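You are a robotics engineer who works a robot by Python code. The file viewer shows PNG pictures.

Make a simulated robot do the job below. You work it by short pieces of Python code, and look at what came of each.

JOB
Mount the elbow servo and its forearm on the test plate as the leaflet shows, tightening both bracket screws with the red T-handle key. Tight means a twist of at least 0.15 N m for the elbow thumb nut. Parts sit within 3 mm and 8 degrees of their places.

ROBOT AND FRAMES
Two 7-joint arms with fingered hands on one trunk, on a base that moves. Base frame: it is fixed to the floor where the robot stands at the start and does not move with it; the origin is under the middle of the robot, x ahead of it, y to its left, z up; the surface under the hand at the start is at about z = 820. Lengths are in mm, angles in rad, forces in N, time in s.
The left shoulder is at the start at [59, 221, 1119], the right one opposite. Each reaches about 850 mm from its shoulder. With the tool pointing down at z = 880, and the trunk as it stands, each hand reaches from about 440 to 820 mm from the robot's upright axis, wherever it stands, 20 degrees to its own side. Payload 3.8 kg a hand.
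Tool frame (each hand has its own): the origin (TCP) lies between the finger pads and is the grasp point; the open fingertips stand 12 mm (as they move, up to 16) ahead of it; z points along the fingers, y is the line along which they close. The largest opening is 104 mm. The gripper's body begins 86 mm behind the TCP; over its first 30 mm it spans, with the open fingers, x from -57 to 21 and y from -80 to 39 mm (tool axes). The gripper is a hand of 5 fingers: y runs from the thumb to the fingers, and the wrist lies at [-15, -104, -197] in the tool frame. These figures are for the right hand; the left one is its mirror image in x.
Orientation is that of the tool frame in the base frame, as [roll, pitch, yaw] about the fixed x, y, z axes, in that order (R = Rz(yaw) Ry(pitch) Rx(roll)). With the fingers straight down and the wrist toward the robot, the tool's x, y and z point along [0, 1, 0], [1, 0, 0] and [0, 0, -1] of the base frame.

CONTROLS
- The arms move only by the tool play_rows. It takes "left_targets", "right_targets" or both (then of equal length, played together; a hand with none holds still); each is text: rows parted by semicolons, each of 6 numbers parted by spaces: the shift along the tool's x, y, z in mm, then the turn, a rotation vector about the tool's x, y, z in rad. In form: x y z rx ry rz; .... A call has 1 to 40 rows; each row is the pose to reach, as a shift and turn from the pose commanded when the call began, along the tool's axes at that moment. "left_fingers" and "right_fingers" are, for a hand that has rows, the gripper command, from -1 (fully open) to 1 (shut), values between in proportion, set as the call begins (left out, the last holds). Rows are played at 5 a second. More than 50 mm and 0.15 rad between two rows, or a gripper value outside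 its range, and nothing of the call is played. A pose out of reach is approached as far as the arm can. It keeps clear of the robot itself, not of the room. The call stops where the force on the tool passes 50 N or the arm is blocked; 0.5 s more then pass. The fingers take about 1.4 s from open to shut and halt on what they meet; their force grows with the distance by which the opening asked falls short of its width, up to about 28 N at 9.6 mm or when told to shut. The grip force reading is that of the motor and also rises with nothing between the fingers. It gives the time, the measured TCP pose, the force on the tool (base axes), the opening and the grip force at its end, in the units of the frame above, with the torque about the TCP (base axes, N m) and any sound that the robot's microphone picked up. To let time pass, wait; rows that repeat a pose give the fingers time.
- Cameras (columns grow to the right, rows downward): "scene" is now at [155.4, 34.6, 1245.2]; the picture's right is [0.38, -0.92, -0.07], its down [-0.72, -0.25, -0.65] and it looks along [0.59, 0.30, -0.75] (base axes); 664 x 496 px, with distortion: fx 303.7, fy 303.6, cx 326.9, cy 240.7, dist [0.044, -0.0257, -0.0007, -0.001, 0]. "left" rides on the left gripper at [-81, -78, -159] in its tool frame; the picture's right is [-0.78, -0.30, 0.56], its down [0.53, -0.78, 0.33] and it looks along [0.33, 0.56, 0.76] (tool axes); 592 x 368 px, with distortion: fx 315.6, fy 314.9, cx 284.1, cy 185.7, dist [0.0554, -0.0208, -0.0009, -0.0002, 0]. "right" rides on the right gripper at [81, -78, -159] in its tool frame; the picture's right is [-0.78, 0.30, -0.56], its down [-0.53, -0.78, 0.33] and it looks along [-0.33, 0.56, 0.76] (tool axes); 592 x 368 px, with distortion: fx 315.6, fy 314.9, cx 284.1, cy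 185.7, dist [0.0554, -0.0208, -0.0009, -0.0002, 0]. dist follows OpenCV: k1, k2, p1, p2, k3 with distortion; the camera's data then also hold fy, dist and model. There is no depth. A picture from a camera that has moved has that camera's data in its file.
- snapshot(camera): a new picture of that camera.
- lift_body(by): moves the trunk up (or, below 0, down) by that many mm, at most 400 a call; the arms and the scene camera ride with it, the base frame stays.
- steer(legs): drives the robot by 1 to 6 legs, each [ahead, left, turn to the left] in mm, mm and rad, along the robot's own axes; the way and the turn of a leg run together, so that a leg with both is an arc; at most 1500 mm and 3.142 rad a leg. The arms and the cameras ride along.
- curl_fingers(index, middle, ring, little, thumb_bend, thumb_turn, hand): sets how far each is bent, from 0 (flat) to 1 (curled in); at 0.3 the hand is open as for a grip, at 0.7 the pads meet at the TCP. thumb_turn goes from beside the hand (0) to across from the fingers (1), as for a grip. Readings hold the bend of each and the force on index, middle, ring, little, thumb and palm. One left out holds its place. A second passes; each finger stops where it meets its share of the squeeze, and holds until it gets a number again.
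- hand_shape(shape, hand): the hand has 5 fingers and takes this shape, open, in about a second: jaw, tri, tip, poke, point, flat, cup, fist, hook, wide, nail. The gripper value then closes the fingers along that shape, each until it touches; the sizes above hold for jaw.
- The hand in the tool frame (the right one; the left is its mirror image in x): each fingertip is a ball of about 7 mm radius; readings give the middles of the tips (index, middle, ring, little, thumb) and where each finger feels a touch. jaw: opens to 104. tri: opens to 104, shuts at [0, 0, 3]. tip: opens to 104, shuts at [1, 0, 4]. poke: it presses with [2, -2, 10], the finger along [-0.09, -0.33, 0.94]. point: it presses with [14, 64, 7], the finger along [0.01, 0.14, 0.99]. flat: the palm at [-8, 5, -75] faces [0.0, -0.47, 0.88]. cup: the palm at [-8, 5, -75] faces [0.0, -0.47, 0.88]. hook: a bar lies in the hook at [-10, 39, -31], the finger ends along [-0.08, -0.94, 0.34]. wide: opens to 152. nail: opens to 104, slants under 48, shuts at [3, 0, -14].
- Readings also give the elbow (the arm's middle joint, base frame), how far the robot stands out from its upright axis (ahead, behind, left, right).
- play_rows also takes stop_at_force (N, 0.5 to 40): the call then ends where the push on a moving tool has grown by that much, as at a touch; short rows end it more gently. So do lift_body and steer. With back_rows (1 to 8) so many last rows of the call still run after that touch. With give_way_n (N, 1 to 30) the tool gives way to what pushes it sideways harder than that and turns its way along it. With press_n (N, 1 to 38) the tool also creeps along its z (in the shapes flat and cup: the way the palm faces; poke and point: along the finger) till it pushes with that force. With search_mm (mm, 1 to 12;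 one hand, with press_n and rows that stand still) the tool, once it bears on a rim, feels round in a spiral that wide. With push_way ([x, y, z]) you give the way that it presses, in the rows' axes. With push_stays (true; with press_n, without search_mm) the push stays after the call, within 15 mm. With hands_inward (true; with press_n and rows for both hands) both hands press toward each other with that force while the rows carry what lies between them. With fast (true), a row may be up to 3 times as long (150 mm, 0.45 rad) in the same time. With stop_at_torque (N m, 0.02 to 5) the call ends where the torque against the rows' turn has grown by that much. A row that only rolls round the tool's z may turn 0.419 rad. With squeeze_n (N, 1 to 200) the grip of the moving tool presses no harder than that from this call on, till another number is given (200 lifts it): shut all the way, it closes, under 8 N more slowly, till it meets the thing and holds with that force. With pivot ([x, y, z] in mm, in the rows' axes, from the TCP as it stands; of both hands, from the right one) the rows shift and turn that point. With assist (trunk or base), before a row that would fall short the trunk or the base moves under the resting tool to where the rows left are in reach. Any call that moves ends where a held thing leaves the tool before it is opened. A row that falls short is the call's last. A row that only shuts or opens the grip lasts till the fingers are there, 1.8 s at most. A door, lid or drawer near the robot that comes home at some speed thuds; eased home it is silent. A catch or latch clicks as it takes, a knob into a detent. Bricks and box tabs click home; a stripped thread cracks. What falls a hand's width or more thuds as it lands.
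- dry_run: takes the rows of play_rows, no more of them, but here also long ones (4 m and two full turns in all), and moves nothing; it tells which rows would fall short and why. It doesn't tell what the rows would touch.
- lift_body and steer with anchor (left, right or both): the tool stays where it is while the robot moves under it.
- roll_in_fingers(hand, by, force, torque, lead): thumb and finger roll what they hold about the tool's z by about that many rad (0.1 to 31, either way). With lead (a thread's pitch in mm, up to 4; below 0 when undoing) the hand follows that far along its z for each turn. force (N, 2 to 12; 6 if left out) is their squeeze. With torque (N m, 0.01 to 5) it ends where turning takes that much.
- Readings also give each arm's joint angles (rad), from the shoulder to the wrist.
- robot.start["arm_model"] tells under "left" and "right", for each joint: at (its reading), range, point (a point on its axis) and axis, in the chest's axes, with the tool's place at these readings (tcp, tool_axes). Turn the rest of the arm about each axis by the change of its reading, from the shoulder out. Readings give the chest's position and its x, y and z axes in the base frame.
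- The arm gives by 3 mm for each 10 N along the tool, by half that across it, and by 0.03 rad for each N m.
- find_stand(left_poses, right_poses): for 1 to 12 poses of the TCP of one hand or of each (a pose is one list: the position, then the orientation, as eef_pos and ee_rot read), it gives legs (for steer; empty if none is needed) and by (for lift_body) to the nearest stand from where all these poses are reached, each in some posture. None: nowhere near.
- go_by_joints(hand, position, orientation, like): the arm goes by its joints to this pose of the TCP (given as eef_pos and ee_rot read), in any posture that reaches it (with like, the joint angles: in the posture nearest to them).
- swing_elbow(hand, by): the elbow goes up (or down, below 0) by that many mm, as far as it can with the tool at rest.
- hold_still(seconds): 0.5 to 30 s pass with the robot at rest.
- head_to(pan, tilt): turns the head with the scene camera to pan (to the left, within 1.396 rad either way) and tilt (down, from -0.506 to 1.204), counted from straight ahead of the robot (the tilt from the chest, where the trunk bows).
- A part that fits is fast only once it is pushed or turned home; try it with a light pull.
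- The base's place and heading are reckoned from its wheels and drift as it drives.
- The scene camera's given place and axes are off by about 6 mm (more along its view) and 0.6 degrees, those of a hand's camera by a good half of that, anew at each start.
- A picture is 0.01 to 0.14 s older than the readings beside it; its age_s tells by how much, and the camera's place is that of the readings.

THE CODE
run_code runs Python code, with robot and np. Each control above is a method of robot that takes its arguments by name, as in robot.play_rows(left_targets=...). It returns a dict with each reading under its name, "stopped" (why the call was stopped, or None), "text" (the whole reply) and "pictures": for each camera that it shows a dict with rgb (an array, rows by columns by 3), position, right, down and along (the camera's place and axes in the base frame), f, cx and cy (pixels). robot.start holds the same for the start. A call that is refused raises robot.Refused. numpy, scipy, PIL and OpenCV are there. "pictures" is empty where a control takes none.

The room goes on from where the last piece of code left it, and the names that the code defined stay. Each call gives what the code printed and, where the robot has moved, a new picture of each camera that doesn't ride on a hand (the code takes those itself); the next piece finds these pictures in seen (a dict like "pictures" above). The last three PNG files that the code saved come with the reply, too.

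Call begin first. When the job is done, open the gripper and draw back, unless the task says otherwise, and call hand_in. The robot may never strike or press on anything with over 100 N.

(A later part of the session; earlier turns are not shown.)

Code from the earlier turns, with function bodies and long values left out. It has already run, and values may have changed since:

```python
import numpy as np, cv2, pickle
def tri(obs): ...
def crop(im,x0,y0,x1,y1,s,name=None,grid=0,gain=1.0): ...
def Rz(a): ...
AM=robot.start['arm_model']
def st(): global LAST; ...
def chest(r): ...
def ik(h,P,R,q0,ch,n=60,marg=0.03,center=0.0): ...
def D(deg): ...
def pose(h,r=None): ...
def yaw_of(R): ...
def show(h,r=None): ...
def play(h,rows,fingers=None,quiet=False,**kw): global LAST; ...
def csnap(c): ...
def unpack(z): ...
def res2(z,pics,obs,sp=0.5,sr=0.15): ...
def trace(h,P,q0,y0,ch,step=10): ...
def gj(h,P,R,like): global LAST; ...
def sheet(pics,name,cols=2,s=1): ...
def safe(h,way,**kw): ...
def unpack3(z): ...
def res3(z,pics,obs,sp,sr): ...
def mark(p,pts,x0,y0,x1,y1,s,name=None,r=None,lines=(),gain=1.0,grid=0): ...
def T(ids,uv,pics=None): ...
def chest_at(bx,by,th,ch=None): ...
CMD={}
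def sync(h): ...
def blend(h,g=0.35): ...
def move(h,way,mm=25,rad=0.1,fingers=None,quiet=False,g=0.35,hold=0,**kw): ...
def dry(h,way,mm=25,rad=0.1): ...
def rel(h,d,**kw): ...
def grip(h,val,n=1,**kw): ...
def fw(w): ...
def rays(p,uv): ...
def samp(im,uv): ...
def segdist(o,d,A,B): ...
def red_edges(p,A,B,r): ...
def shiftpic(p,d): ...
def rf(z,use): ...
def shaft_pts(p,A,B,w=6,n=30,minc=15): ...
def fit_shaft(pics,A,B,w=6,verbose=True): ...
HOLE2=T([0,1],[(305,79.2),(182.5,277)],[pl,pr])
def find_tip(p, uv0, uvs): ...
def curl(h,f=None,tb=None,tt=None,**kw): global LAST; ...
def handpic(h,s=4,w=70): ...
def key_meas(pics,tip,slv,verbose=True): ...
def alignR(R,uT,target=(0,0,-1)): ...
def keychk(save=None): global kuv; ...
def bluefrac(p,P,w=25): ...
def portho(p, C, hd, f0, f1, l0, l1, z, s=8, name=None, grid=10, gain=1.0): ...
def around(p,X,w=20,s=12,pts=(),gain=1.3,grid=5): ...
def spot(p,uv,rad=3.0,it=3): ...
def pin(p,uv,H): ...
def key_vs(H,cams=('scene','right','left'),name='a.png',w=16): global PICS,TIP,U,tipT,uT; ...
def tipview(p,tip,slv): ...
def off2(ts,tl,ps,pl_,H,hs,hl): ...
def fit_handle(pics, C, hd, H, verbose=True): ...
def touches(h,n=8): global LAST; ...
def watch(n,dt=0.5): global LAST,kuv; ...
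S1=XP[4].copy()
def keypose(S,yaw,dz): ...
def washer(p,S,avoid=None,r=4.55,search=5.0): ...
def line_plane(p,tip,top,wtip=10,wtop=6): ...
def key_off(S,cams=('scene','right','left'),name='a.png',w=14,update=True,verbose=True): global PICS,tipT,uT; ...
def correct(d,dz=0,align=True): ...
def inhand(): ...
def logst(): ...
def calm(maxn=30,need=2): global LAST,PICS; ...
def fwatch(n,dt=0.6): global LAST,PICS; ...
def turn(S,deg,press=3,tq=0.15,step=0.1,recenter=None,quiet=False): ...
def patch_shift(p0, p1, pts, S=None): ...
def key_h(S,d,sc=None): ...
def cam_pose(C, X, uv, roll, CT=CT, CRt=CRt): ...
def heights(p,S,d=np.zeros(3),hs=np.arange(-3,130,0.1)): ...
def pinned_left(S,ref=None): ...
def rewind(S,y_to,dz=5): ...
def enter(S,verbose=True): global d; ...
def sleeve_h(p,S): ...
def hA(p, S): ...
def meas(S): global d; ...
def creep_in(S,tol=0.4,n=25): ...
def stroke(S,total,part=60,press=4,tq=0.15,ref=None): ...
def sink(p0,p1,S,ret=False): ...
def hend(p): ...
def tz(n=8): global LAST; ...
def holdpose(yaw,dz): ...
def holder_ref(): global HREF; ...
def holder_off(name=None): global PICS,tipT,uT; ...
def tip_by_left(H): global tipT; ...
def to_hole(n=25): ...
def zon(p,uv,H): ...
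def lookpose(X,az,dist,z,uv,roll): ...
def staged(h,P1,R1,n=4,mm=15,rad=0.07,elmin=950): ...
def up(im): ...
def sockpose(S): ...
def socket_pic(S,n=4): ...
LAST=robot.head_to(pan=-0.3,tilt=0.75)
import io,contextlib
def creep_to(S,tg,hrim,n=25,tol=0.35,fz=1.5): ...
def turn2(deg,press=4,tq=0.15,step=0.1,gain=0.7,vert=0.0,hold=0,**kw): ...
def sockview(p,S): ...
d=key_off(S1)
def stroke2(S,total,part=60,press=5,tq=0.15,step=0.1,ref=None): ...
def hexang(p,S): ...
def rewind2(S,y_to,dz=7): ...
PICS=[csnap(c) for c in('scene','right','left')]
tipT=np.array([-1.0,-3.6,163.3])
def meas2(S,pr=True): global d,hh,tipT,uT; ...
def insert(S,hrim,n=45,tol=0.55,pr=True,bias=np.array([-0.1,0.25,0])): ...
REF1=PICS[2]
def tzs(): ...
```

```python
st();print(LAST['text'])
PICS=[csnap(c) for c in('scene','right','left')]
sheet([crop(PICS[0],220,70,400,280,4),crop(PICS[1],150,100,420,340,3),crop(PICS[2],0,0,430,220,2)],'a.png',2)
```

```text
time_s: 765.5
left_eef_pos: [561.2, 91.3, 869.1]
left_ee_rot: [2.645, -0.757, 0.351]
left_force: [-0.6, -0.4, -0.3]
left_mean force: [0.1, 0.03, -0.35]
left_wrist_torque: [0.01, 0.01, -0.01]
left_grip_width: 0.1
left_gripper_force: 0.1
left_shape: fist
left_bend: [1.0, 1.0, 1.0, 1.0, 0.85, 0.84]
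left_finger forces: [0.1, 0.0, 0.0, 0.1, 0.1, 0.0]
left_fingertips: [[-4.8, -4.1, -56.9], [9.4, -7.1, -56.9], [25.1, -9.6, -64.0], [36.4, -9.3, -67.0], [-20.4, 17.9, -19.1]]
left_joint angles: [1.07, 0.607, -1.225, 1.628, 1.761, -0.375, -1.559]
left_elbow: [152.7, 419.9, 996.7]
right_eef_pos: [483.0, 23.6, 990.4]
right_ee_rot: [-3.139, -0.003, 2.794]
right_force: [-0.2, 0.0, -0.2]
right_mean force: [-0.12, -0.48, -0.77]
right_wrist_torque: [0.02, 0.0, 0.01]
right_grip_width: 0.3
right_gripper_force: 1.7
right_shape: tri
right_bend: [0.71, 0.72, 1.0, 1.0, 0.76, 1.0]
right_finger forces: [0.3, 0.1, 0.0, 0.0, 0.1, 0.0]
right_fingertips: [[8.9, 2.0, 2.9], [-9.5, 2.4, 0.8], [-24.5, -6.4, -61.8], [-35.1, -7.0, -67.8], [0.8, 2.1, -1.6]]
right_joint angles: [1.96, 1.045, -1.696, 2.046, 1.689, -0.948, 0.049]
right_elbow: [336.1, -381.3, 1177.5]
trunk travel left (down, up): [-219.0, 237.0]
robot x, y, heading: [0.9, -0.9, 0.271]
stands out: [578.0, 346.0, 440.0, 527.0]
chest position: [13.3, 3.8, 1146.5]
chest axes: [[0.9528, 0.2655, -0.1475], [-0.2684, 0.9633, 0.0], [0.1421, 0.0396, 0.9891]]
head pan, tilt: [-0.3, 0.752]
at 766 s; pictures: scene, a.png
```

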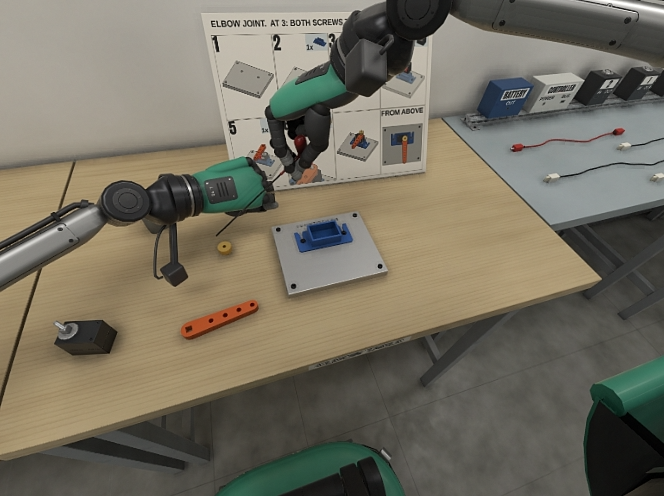

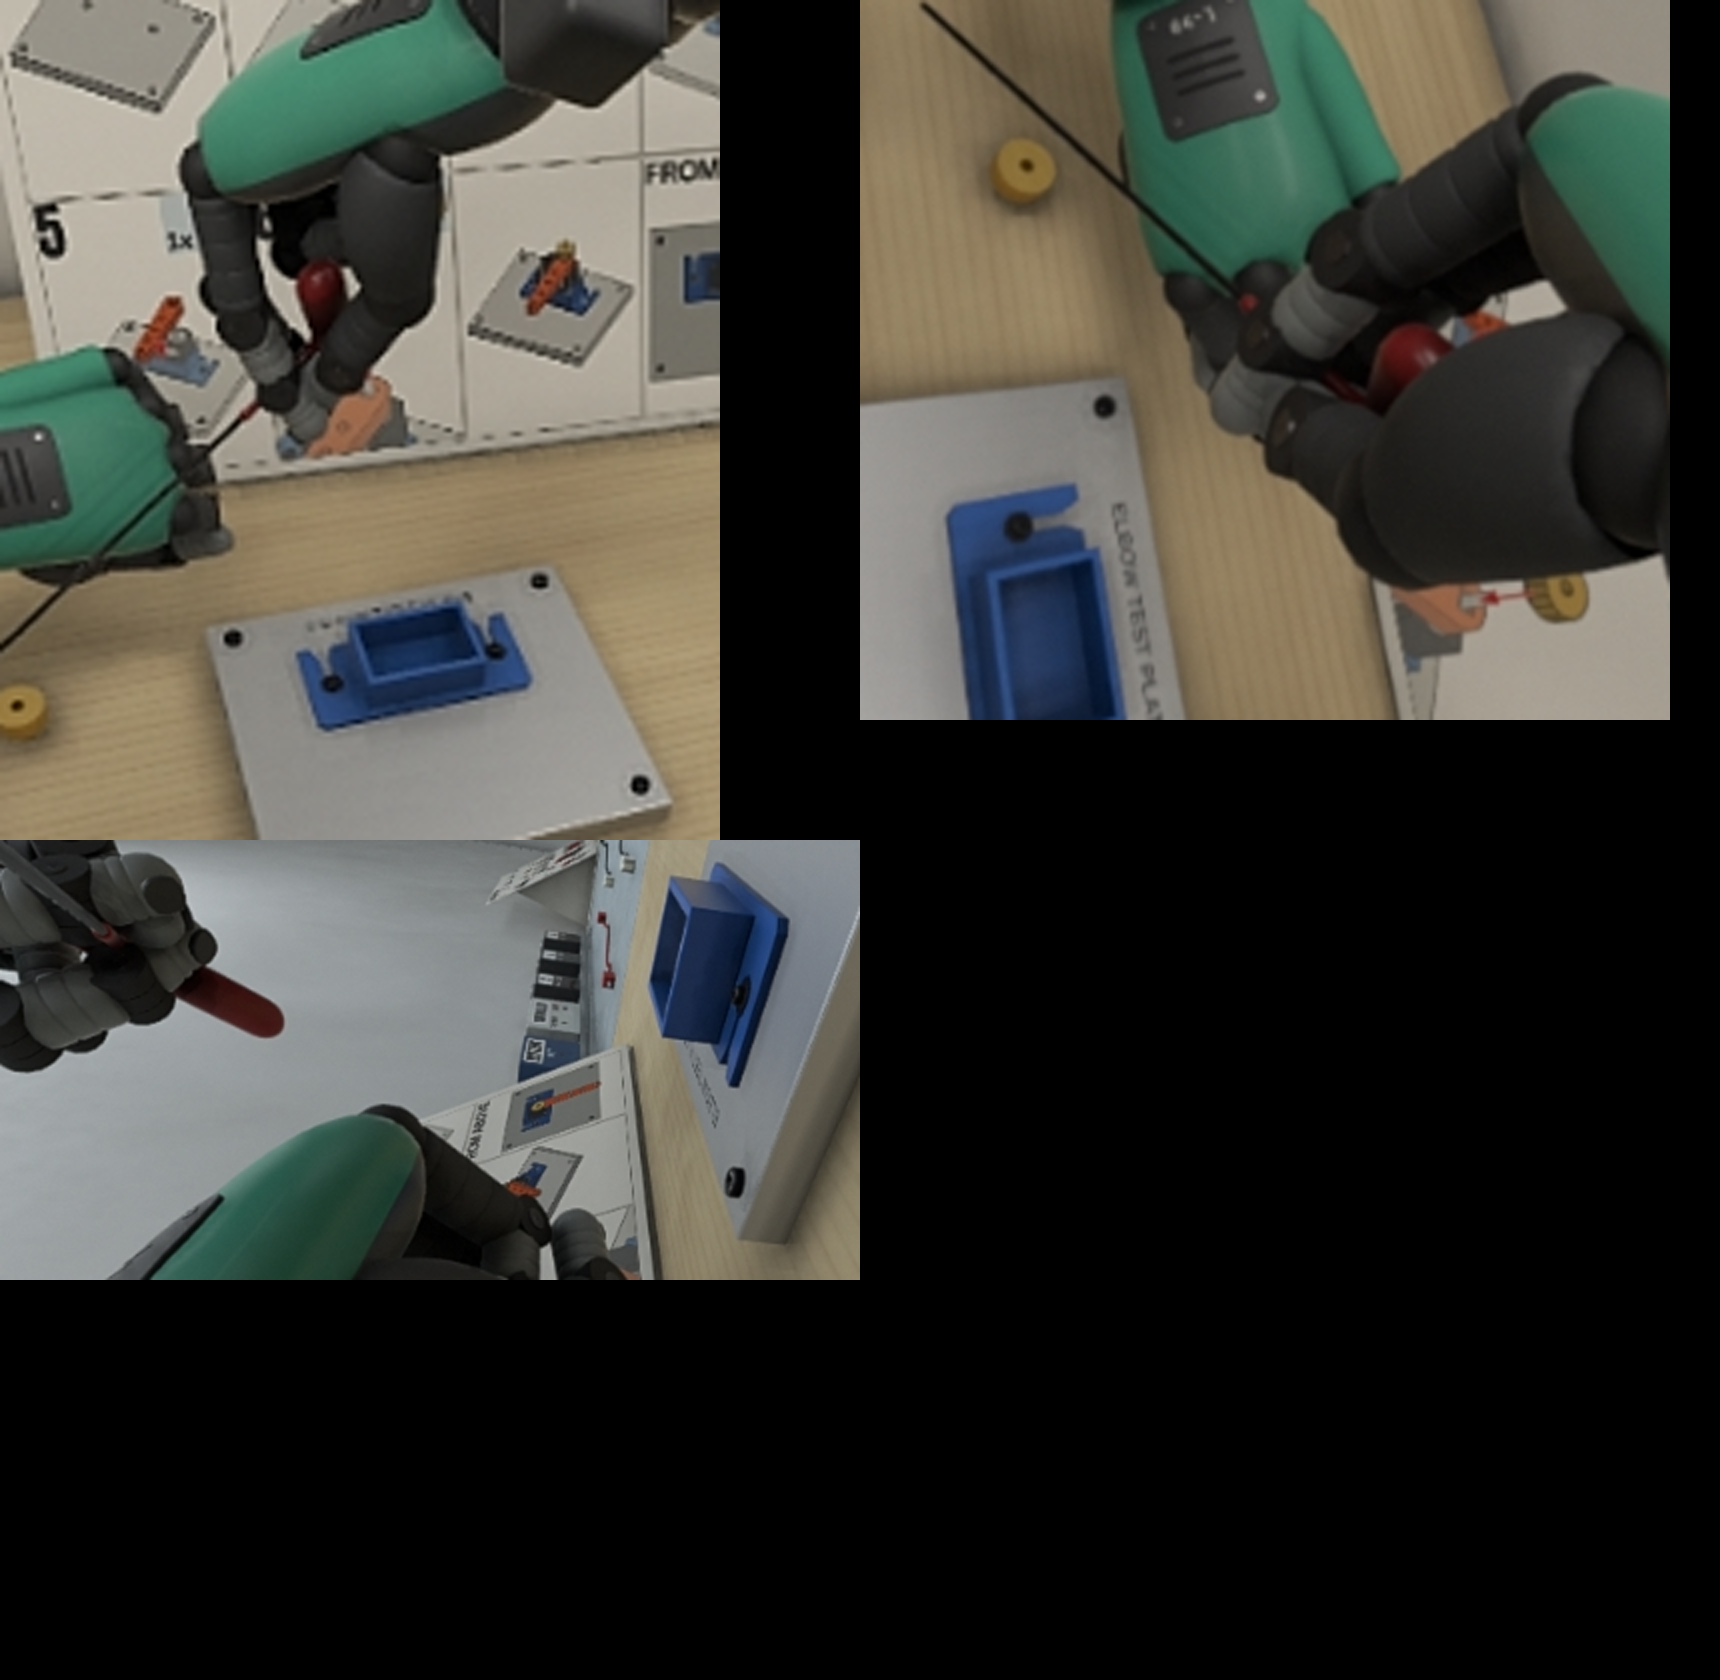

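```python
LAST=robot.hold_still(seconds=1.0);show('right');print(LAST['right_fingertips'],LAST['right_bend'],LAST.get('right_touch'))
PICS=[csnap(c) for c in('scene','right','left')]
crop(PICS[0],190,100,350,260,6,'a.png',grid=10);crop(PICS[1],130,70,400,280,4,'b.png',grid=10);crop(PICS[2],0,0,200,150,5,'c.png',grid=10)
```

```text
[right] t=766.5 P=[483.3  23.6 990.3] yaw=70.1 tilt=0.2 F=[0.0, 0.8, 0.1] T=[0.04, -0.02, 0.0] w=0.3 ff=[0.0, 0.1, 0.0, 0.1, 0.1, 0.0] el=[336.1, -381.3, 1177.5] stop=None
[[9.0, 0.1, 2.2], [-9.8, 0.6, 1.9], [-24.6, -6.4, -62.0], [-36.3, -7.9, -68.3], [0.9, 5.1, 0.3]] [0.71, 0.72, 1.0, 1.0, 0.71, 1.0] None
at 767 s; pictures: scene, a.png, b.png, c.png
```

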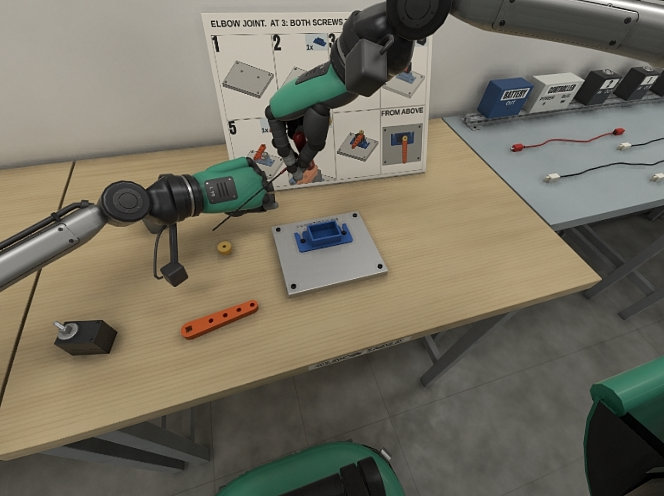

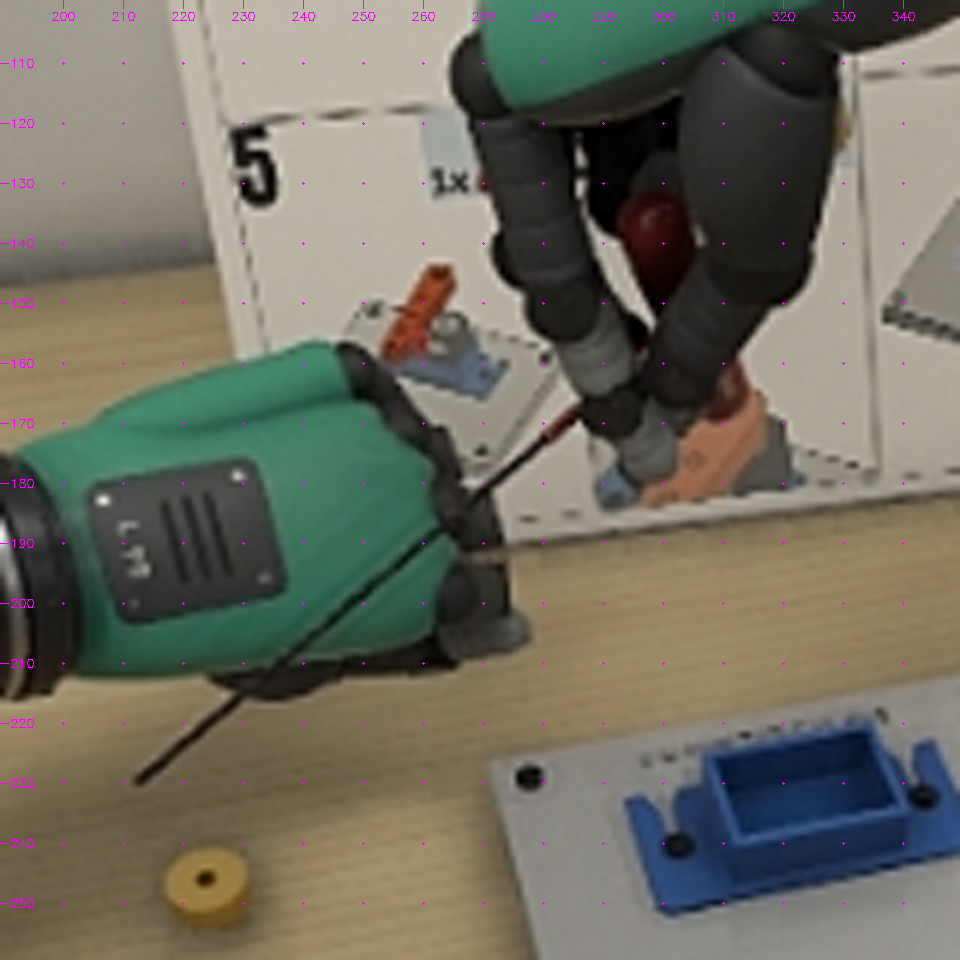

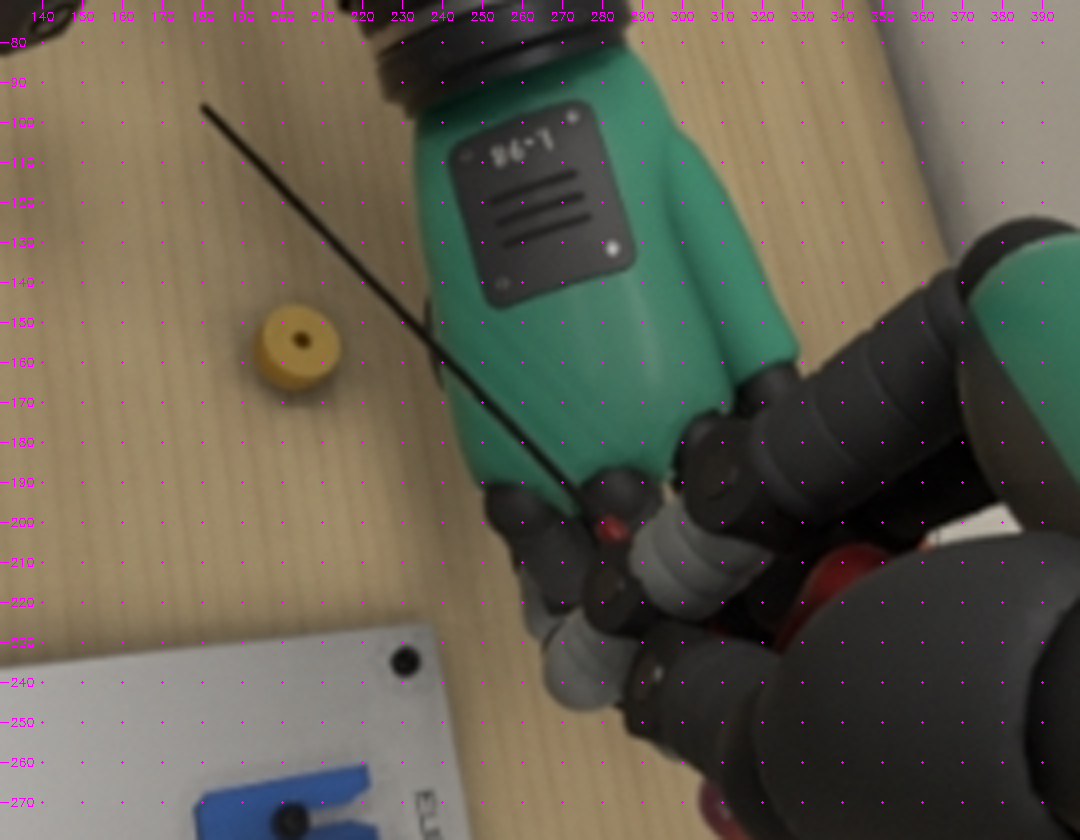

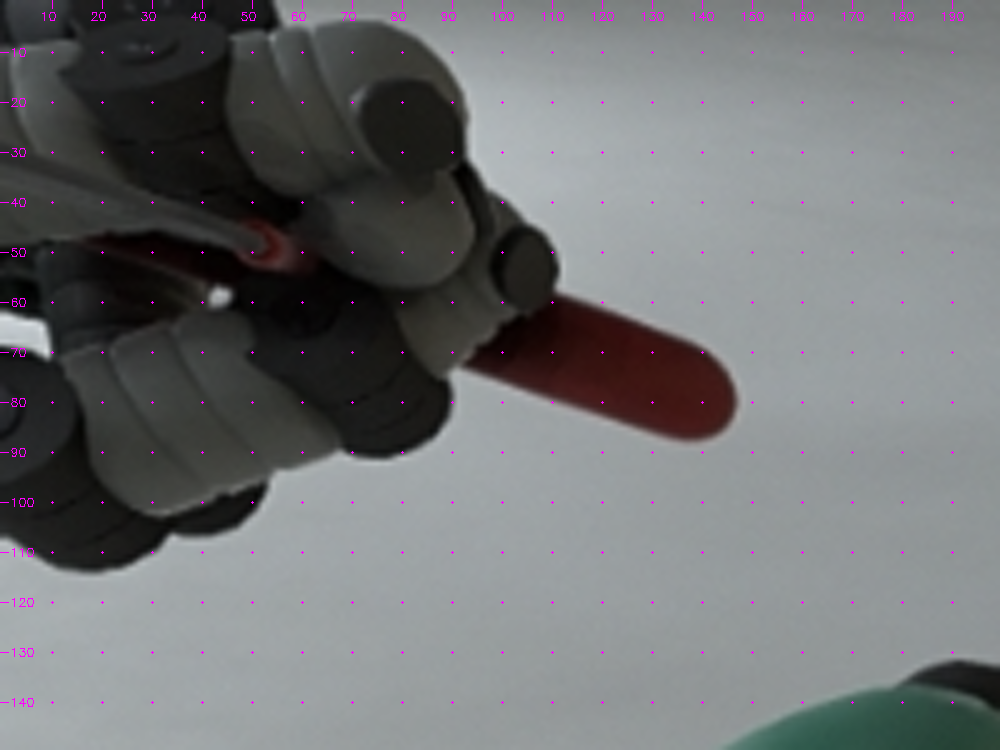

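```python
P,R=pose('right');ps,pr,pl=PICS
for nm,obs in dict(tip=[(ps,212.5,229.7),(pr,180,95.5)],sleeve=[(ps,280.2,172.5),(pr,281,200),(pl,53,48.5)],lo=[(ps,310,166),(pr,310,270),(pl,137,78)],hi=[(ps,299,137),(pr,344,215)]).items():
    X,e=tri(obs);print(nm,X,e,'tool',R.T@(X-P))
PL,RL=pose('left');print('left cam',pl['position'])
```

```text
tip [412.976 135.726 942.888] [0.25, 0.25] tool [104.17   81.589  47.514]
sleeve [476.871  50.129 988.107] [0.42, 0.53, 0.22] tool [15.075 22.758  2.179]
lo [512.546  11.489 972.905] [1.25, 1.74, 1.56] tool [-31.674  -1.379  17.304]
hi [ 476.367   24.093 1043.269] [0.48, 0.48] tool [  6.845  -2.035 -52.943]
left cam [390.211 181.25  889.711]
at 767 s; pictures: none, as the robot has not moved
```

```python
sync('right')
r=rel('right',[0,0,45],mm=4,hold=1)
pr=csnap('right')
sync('left')
staged('left',np.array([520,190,915.]),D(-80),n=4,elmin=900)
r=safe('left',[((470,290,940),D(-80))],mm=20)
PICS=[csnap(c) for c in('scene','right','left')]
sheet([crop(p,0,0,9999,9999,1) for p in PICS],'a.png',2)
```

```text
[right] t=769.3 P=[ 481.8   23.9 1036.9] yaw=70.1 tilt=0.2 F=[-0.2, 0.2, 0.7] T=[0.01, 0.01, 0.02] w=0.3 ff=[0.0, 0.0, 0.1, 0.0, 0.1, 0.1] el=[333.4, -382.0, 1187.9] stop=None
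   > right joints allow a turn about the tool's z of: [3.316, -2.793]
   [551.5, 115.9, 881.7] el [167.7, 434.7, 1030.5] [1.229, 0.649, -1.29, 1.634, 1.707, -0.564, -1.262] None
   [540.6, 141.8, 892.3] el [177.5, 436.4, 1054.6] [1.335, 0.642, -1.297, 1.571, 1.763, -0.799, -1.136] None
   [531.7, 164.1, 903.9] el [193.6, 431.2, 1081.1] [1.45, 0.599, -1.335, 1.456, 1.843, -1.028, -1.047] None
   [520.3, 189.9, 916.3] el [208.5, 416.6, 1097.9] [1.522, 0.534, -1.346, 1.295, 1.911, -1.265, -0.997] None
[left] t=777.8 P=[469.4 288.8 939. ] yaw=-79.9 tilt=0.1 F=[-0.3, 0.1, -0.9] T=[-0.01, -0.01, 0.01] w=0.1 ff=[0.0, 0.0, 0.0, 0.0, 0.0, 0.1] el=[144.3, 472.7, 1102.8] stop=None
   > left joints allow a turn about the tool's z of: [1.92, -3.84]
at 778 s; pictures: scene, a.png
```

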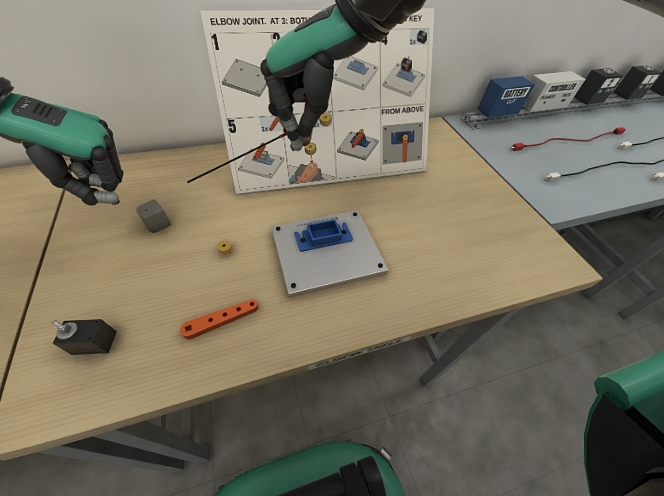

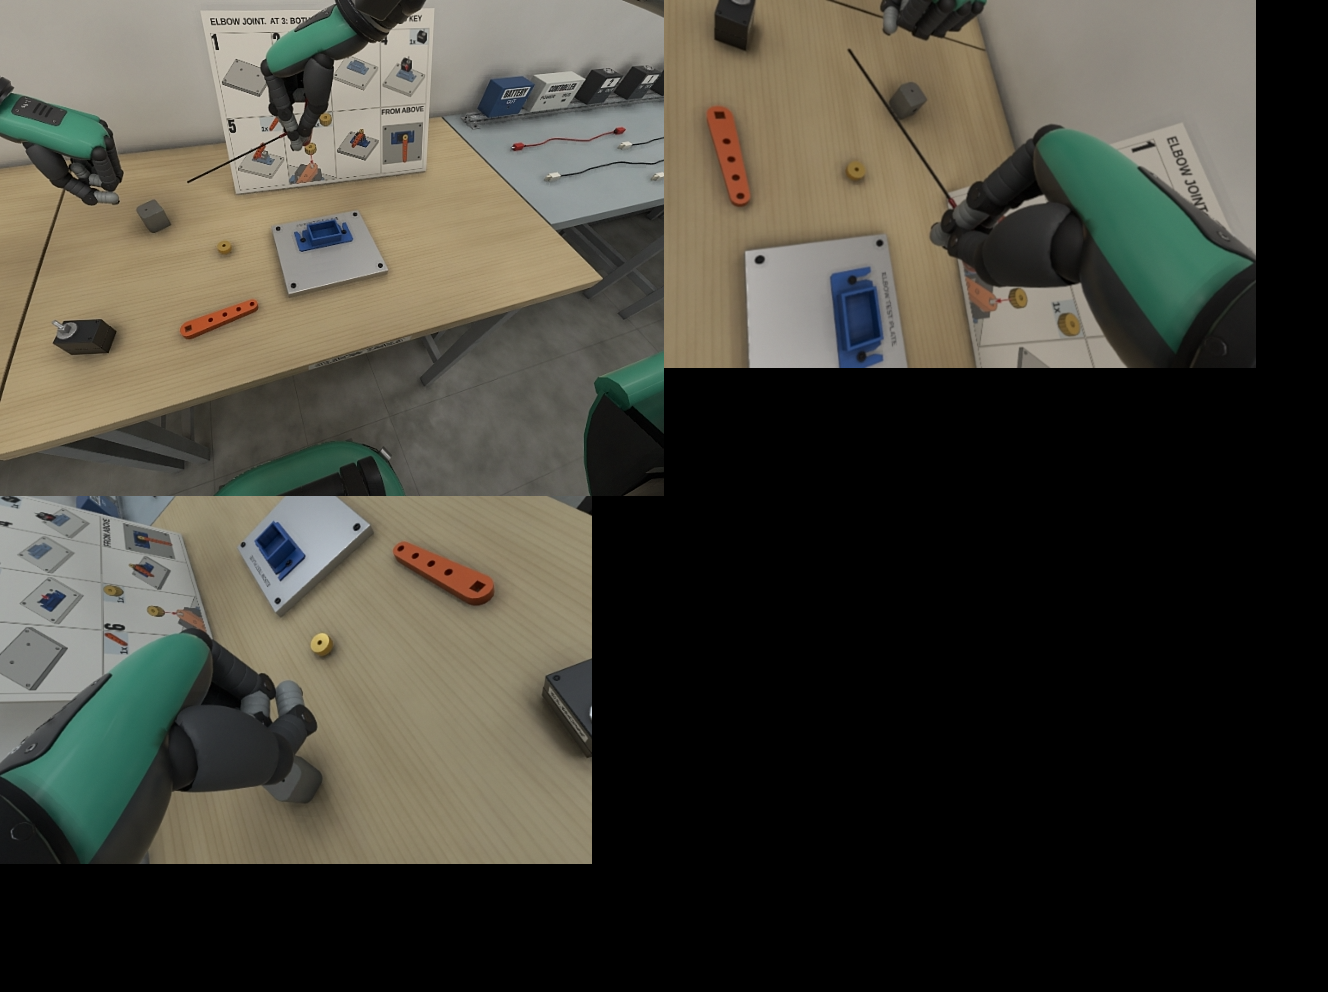

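```python
P,R=pose('right');ps,pr,pl=PICS
crop(ps,180,70,350,200,6,'a.png',grid=10);crop(pr,170,30,400,280,4,'b.png',grid=10)
print(LAST['right_fingertips'],LAST['right_bend'],LAST['right_joint angles'])
```

```text
[[9.2, 0.9, 4.5], [-8.5, 0.7, 2.4], [-25.0, -6.1, -60.7], [-36.6, -7.3, -65.8], [1.0, 2.9, 1.1]] [0.7, 0.72, 0.98, 1.0, 0.7, 1.0] [2.014, 1.033, -1.62, 2.014, 1.773, -1.045, 0.042]
at 778 s; pictures: a.png, b.png
```

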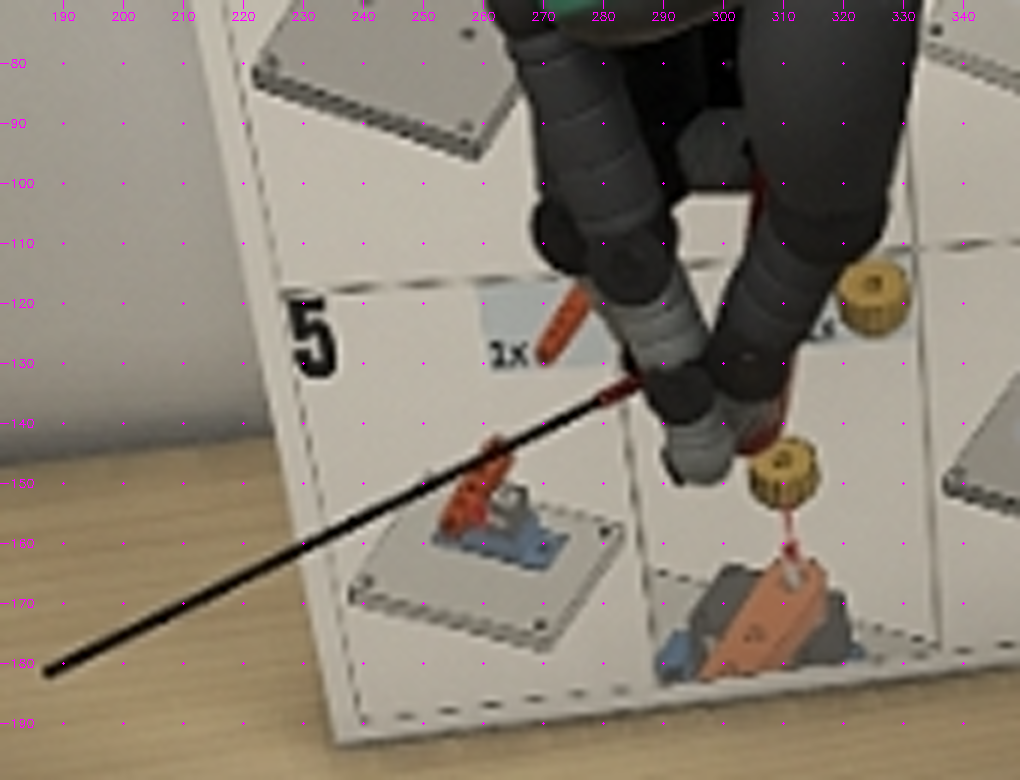

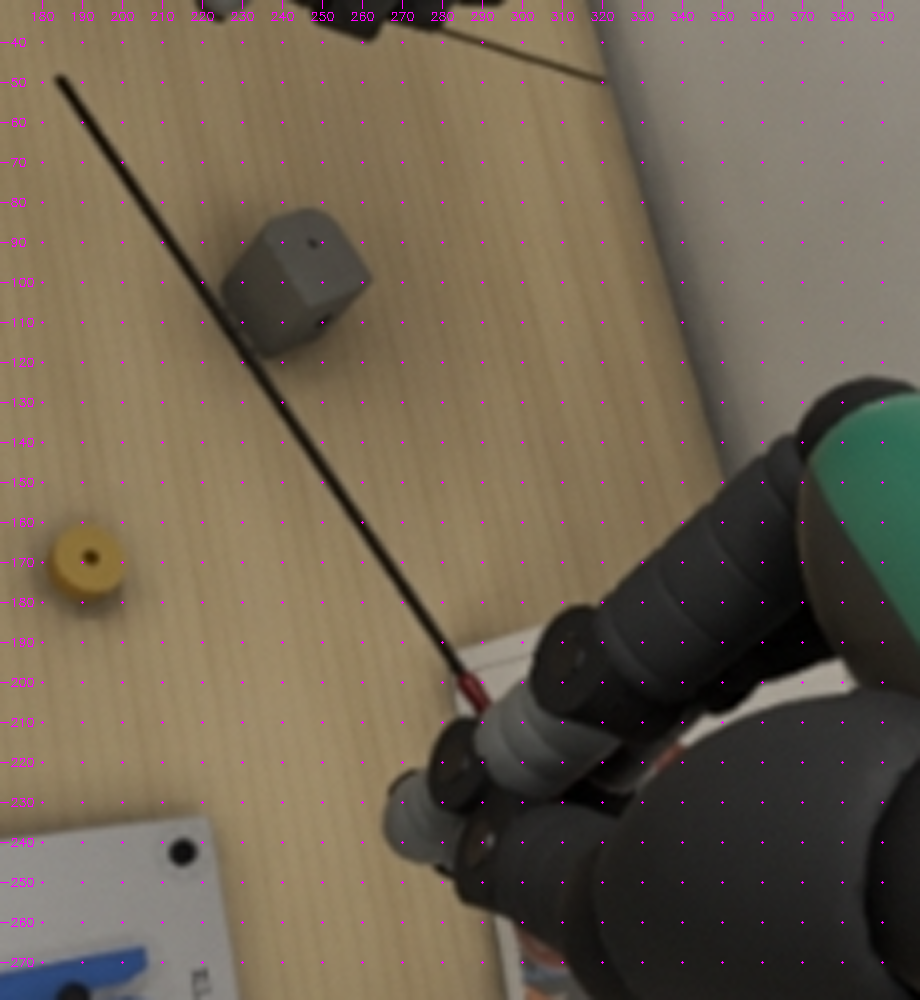

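```python
Xt,e=tri([(ps,187.3,181.7),(pr,184.3,49)]);Xs,e2=tri([(ps,279.5,136),(pr,286,199)]);print(e,e2)
tT=R.T@(Xt-P);sT=R.T@(Xs-P);u=(tT-sT)/np.linalg.norm(tT-sT);print(tT,sT,u,np.linalg.norm(tT-sT),'junction',tT-160*u)
sync('right');P0,Ra=CMD['right']
for g in ([0.45,0.55,0.70],[0.6,0.55,0.55],u):
    g=np.array(g)/np.linalg.norm(g)
    for dy in (0,-30,-60):
        R1=Rz(np.radians(dy))@alignR(Ra,g)
        t=dry('right',[(P0+[-20,30,0],R1)],mm=25,rad=0.1)['text'].split('\n')[0]
        q,e,el=ik('right',P0+[-20,30,0],R1,LAST['right_joint angles'],chest(LAST))
        print(g.round(2),dy,t,q.round(2),round(e,1),'cam',(P0+R1@[81,-78,-159]).round(),'wrist',(P0+R1@[-15,-104,-197]).round())
```

```text
[0.15, 0.15] [0.17, 0.17]
[112.665  81.242   7.948] [14.476 18.71  -5.48 ] [0.838 0.534 0.115] 117.18301311234045 junction [-21.401  -4.139 -10.387]
[0.45 0.55 0.7 ] 0 every row is in reach [ 2.21  0.41 -1.78  1.84  1.55 -1.6   0.26] 0.0 cam [ 341.   88. 1154.] wrist [ 405.   79. 1239.]
[0.45 0.55 0.7 ] -30 every row is in reach [ 2.2   0.29 -1.83  1.62  1.66 -1.75  0.64] 0.0 cam [ 392.  150. 1154.] wrist [ 443.  110. 1239.]
[0.45 0.55 0.7 ] -60 every row is in reach [ 2.17  0.24 -1.86  1.41  1.8  -1.89  1.  ] 0.0 cam [ 467.  178. 1154.] wrist [ 491.  118. 1239.]
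[0.61 0.56 0.56] 0 every row is in reach [ 2.24  0.33 -1.84  1.89  1.42 -1.66  0.31] 0.0 cam [ 320.   93. 1120.] wrist [ 369.   98. 1214.]
[0.61 0.56 0.56] -30 every row is in reach [ 2.21  0.17 -1.89  1.58  1.59 -1.85  0.61] 0.0 cam [ 376.  165. 1120.] wrist [ 421.  145. 1214.]
[0.61 0.56 0.56] -60 every row is in reach [ 2.19  0.07 -1.99  1.28  1.83 -1.98  0.88] 0.0 cam [ 460.  199. 1120.] wrist [ 489.  159. 1214.]
[0.84 0.53 0.11] 0 every row is in reach [ 2.27  0.08 -2.01  1.97  1.16 -1.86  0.38] 0.1 cam [ 297.   86. 1028.] wrist [ 305.  125. 1127.]
[0.84 0.53 0.11] -30 every row is in reach [ 2.26 -0.15 -2.14  1.49  1.54 -1.98  0.49] 0.1 cam [ 353.  170. 1028.] wrist [ 379.  200. 1127.]
[0.84 0.53 0.11] -60 every row is in reach [ 2.3  -0.37 -2.54  1.09  2.09 -1.98  0.51] 22.6 cam [ 443.  215. 1028.] wrist [ 481.  228. 1127.]
at 778 s; pictures: scene
```

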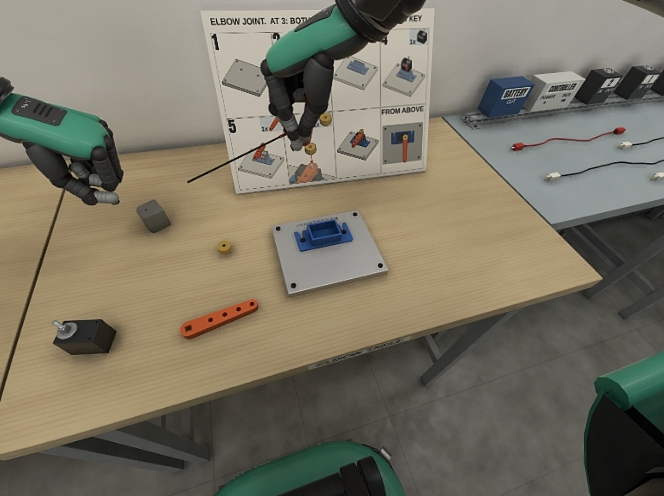

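```python
g=np.array([0.6,0.55,0.55]);g/=np.linalg.norm(g)
R1=Rz(np.radians(-20))@alignR(Ra,g)
r=move('right',[(P0+[0,20,-20],R1)],mm=10,rad=0.08,hold=2)
P,R=pose('right');PICS=[csnap(c) for c in('scene','right','left')]
sheet([crop(p,0,0,9999,9999,1) for p in PICS],'a.png',2)
print(LAST['right_fingertips'],LAST['right_bend'])
```

```text
[right] t=781.2 P=[ 482.4   43.7 1016.2] yaw=34.7 tilt=56.2 F=[-1.0, 0.2, 0.2] T=[-0.02, -0.03, 0.02] w=0.3 ff=[0.0, 0.0, 0.0, 0.0, 0.1, 0.0] el=[374.5, -166.9, 1266.6] stop=None
   > left_mean force: [-0.21, 0.18, -0.26]
   > right_mean force: [0.0, -0.06, -0.63]
   > right joints allow a turn about the tool's z of: [1.571, -1.571]
[[8.4, 2.1, 4.6], [-8.7, -0.1, 2.0], [-25.0, -6.1, -60.7], [-35.8, -6.8, -64.8], [1.0, 2.9, 1.1]] [0.7, 0.72, 0.98, 0.99, 0.7, 1.0]
at 781 s; pictures: scene, a.png
```

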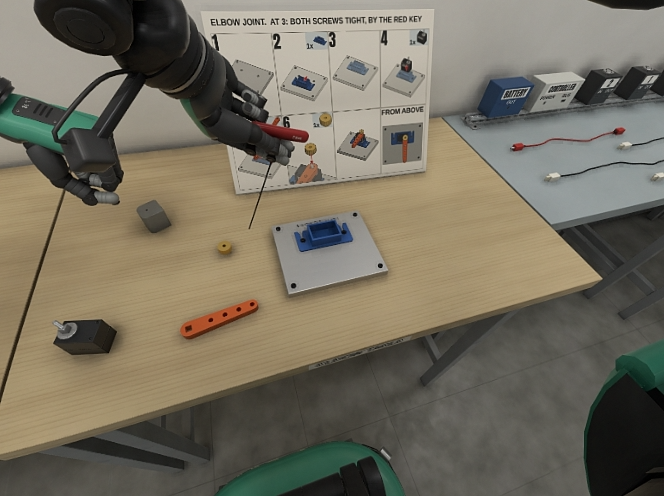

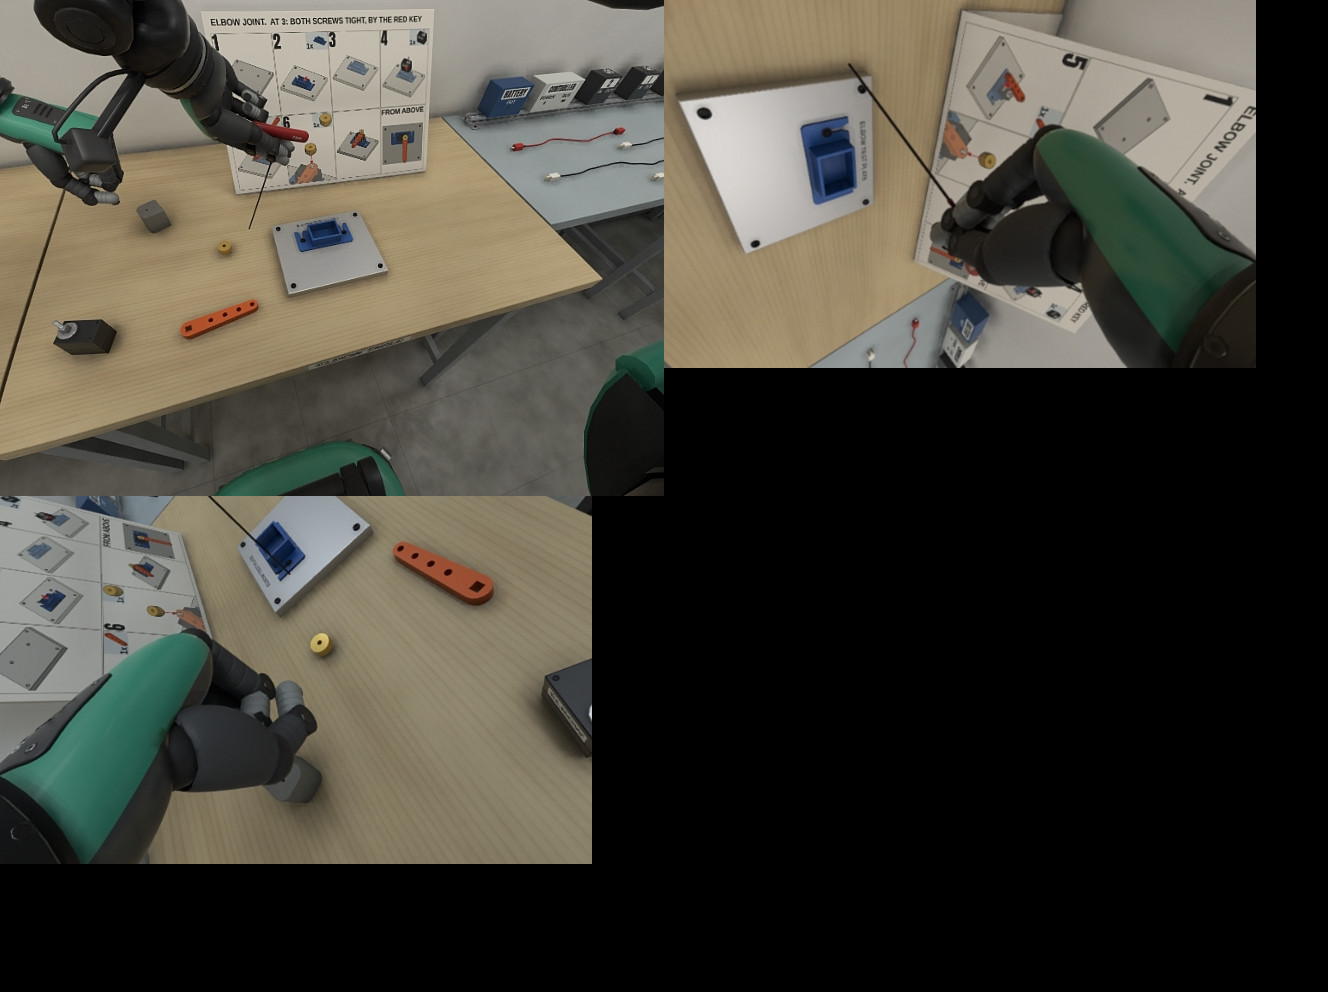

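```python
ps,pr,pl=PICS
Xt,e=tri([(ps,249,229),(pr,185,64)]);Xs,e2=tri([(ps,267,177),(pr,286,200)]);print(Xt,e,Xs,e2)
res=key_meas(PICS,Xt,Xs);tipT=R.T@(res[0]-P);uT=R.T@res[1];print(tipT,uT,tipT-160*uT)
sync('right');P0,Ra=CMD['right'];Rb=alignR(Ra,uT)
for dy in (0,20,40,60,80,100):
    R1=Rz(np.radians(dy))@Rb;P1=HOLE2+[0,0,15]-R1@tipT
    t=dry('right',[(P0+[0,0,10],Rb),(P1,R1),(P1-[0,0,45],R1)],mm=25,rad=0.1)['text'].split('\n')[0]
    q,e,el=ik('right',P1,R1,LAST['right_joint angles'],chest(LAST))
    print(dy,t[:150],q.round(2),round(e,1),'P',P1.round(),'cam',(P1+R1@[81,-78,-159]).round(),'wrist',(P1+R1@[-15,-104,-197]).round(),'el',el.round())
print(AM['right']['range'])
```

```text
[460.71  102.3   891.489] [1.55, 1.55] [469.526  67.021 997.533] [9.92, 9.92]
tip [466.551 102.386 889.47 ] [3.98, 3.48, 6.48] dir [-0.058  0.312 -0.948] [array([248.7, 228.3]), array([184.6,  63.6]), array([280.1,  79.6])]
[107.646  88.027  20.475] [0.721 0.64  0.264] [ -7.758 -14.407 -21.824]
0 right hand would fall short: row 10, 11, 12, 13, 14, 15, 16 (row 10: joint 2, 6 at its end (1 is at the shoulder); short by 19.0 mm and 0.0 rad; no cl [ 1.71 -0.37 -1.47  0.66  0.69 -1.98  0.03] 156.8 P [ 534.  274. 1015.] cam [ 402.  412. 1049.] wrist [ 444.  432. 1145.] el [ 326.   -0. 1139.]
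20 right hand would fall short: row 11, 12, 13, 14, 15, 16 (row 11: joint 2 at its end (1 is at the shoulder); short by 12.0 mm and 0.017 rad; no clear p [ 1.84 -0.37 -1.76  0.8   0.95 -1.77 -0.12] 89.3 P [ 539.  278. 1015.] cam [ 367.  362. 1049.] wrist [ 400.  395. 1145.] el [ 325.   -1. 1165.]
40 right hand would fall short: row 13, 14, 15, 16 (row 13: the arm would meet the other arm; short by 5.0 mm and 0.017 rad; the last pose is in reach wi [ 1.8  -0.37 -1.67  0.85  0.79 -1.61 -0.35] 40.5 P [ 543.  283. 1015.] cam [ 352.  303. 1049.] wrist [ 372.  345. 1145.] el [ 326.   -0. 1158.]
60 every row is in reach [ 2.08 -0.27 -1.98  1.18  1.13 -1.22 -0.34] 0.1 P [ 544.  289. 1015.] cam [ 358.  243. 1049.] wrist [ 362.  289. 1145.] el [ 334.  -29. 1226.]
80 every row is in reach [ 2.12 -0.06 -1.97  1.44  1.03 -0.96 -0.47] 0.0 P [ 544.  295. 1015.] cam [ 384.  188. 1049.] wrist [ 373.  233. 1145.] el [ 360.  -82. 1241.]
100 every row is in reach [ 2.14  0.1  -2.01  1.57  1.05 -0.64 -0.73] 0.0 P [ 541.  301. 1015.] cam [ 428.  146. 1049.] wrist [ 402.  184. 1145.] el [ 374. -129. 1247.]
[[-1.15192, 2.96706], [-0.40143, 2.56563], [-2.56563, 2.56563], [0.03491, 2.51327], [-2.86234, 2.86234], [-2.00713, 2.00713], [-3.00197, 3.00197]]
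at 781 s; pictures: scene
```

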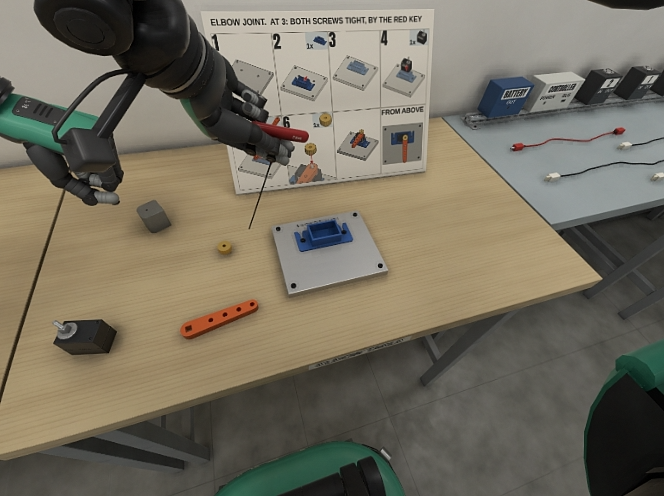

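```python
r=safe('left',[((480,410,935),D(-68)),((490,440,890),D(-65))],mm=20)
ps,pr=csnap('scene'),csnap('right');P,R=pose('right')
res=key_meas([ps,pr],Xt,Xt+np.array([0.07,-0.35,0.93])*115);tipT=R.T@(res[0]-P);uT=R.T@res[1];print(tipT,uT,tipT-160*uT)
LAST=robot.head_to(pan=0.25,tilt=0.65)
sync('right');P0,Ra=CMD['right'];Rb=alignR(Ra,uT);R1=Rz(np.radians(90))@Rb
P1=HOLE2+[-10,-90,35]-R1@tipT
r=safe('right',[(P0+[0,10,20],Rb),(P1,R1)],mm=12,rad=0.07,hold=2)
P,R=pose('right');PICS=[csnap(c) for c in('scene','right','left')]
res=key_meas(PICS,P+R@tipT,P+R@(tipT-uT*112));print(R.T@(res[0]-P),R.T@res[1])
sheet([crop(p,0,0,9999,9999,1) for p in PICS],'a.png',2)
```

```text
[left] t=783.4 P=[480.1 413.8 932.1] yaw=-67.8 tilt=0.2 F=[-0.2, -0.2, 0.4] T=[0.01, 0.0, -0.01] w=0.1 ff=[0.1, 0.0, 0.1, 0.1, 0.0, 0.0] el=[127.3, 485.2, 1105.2] stop=stopped in row 9 (right hand): the held thing left the tool; the commanded pose is now the measured one
   > left joints allow a turn about the tool's z of: [0.873, -4.189]
   > stopped in row 9 (right hand): the held thing left the tool; the commanded pose is now the measured one
Traceback (most recent call last):
  File "code140", line 3, in <module>
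    res=key_meas([ps,pr],Xt,Xt+np.array([0.07,-0.35,0.93])*115);tipT=R.T@(res[0]-P);uT=R.T@res[1];print(tipT,uT,tipT-160*uT)
  File "code39", line 6, in key_meas
    res=[tipview(p,tip,slv) for p in pics]
         ~~~~~~~^^^^^^^^^^^
  File "code59", line 3, in tipview
    a=proj(p,tip)[0];b=proj(p,slv)[0]; e,c,t=find_tip(p,a,b)
                                             ~~~~~~~~^^^^^^^
  File "code36", line 19, in find_tip
    pts=np.array(pts);vx,vy,x0,y0=cv2.fitLine(pts.astype(np.float32),cv2.DIST_HUBER,0,0.01,0.01).ravel();t2=np.array([vx,vy]);t2*=np.sign(t2@t);c=np.array([x0,y0]);n=np.array([-t2[1],t2[0]])
                                  ~~~~~~~~~~~^^^^^^^^^^^^^^^^^^^^^^^^^^^^^^^^^^^^^^^^^^^^^^^^^^^
cv2.error: OpenCV(4.12.0) /io/opencv/modules/imgproc/src/linefit.cpp:618: error: (-215:Assertion failed) npoints2 >= 0 || npoints3 >= 0 in function 'fitLine'
at 783 s; pictures: scene
```

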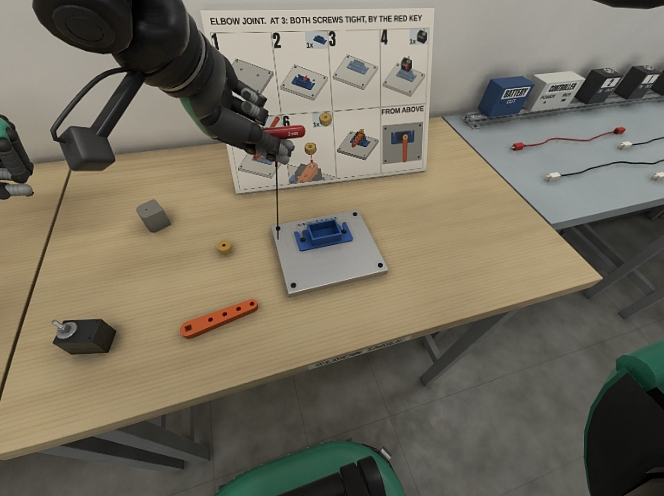

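```python
LAST=robot.hold_still(seconds=1.0);show('right');print(LAST['right_fingertips'],LAST['right_bend'])
ps,pr=csnap('scene'),csnap('right');P,R=pose('right')
crop(ps,190,70,350,250,5,'a.png',grid=10);crop(pr,150,60,400,300,4,'b.png',grid=10)
```

```text
[right] t=784.5 P=[ 482.4   43.7 1016.2] yaw=34.7 tilt=56.1 F=[0.6, 0.2, -0.1] T=[-0.01, -0.03, 0.0] w=0.3 ff=[0.2, 0.1, 0.0, 0.0, 0.1, 0.1] el=[374.5, -166.9, 1266.6] stop=None
[[8.9, 0.9, 3.3], [-10.0, 0.9, 2.2], [-25.3, -6.6, -59.5], [-36.9, -7.4, -66.2], [0.1, 3.3, 1.3]] [0.71, 0.72, 0.98, 0.99, 0.7, 1.0]
at 784 s; pictures: scene, a.png, b.png
```

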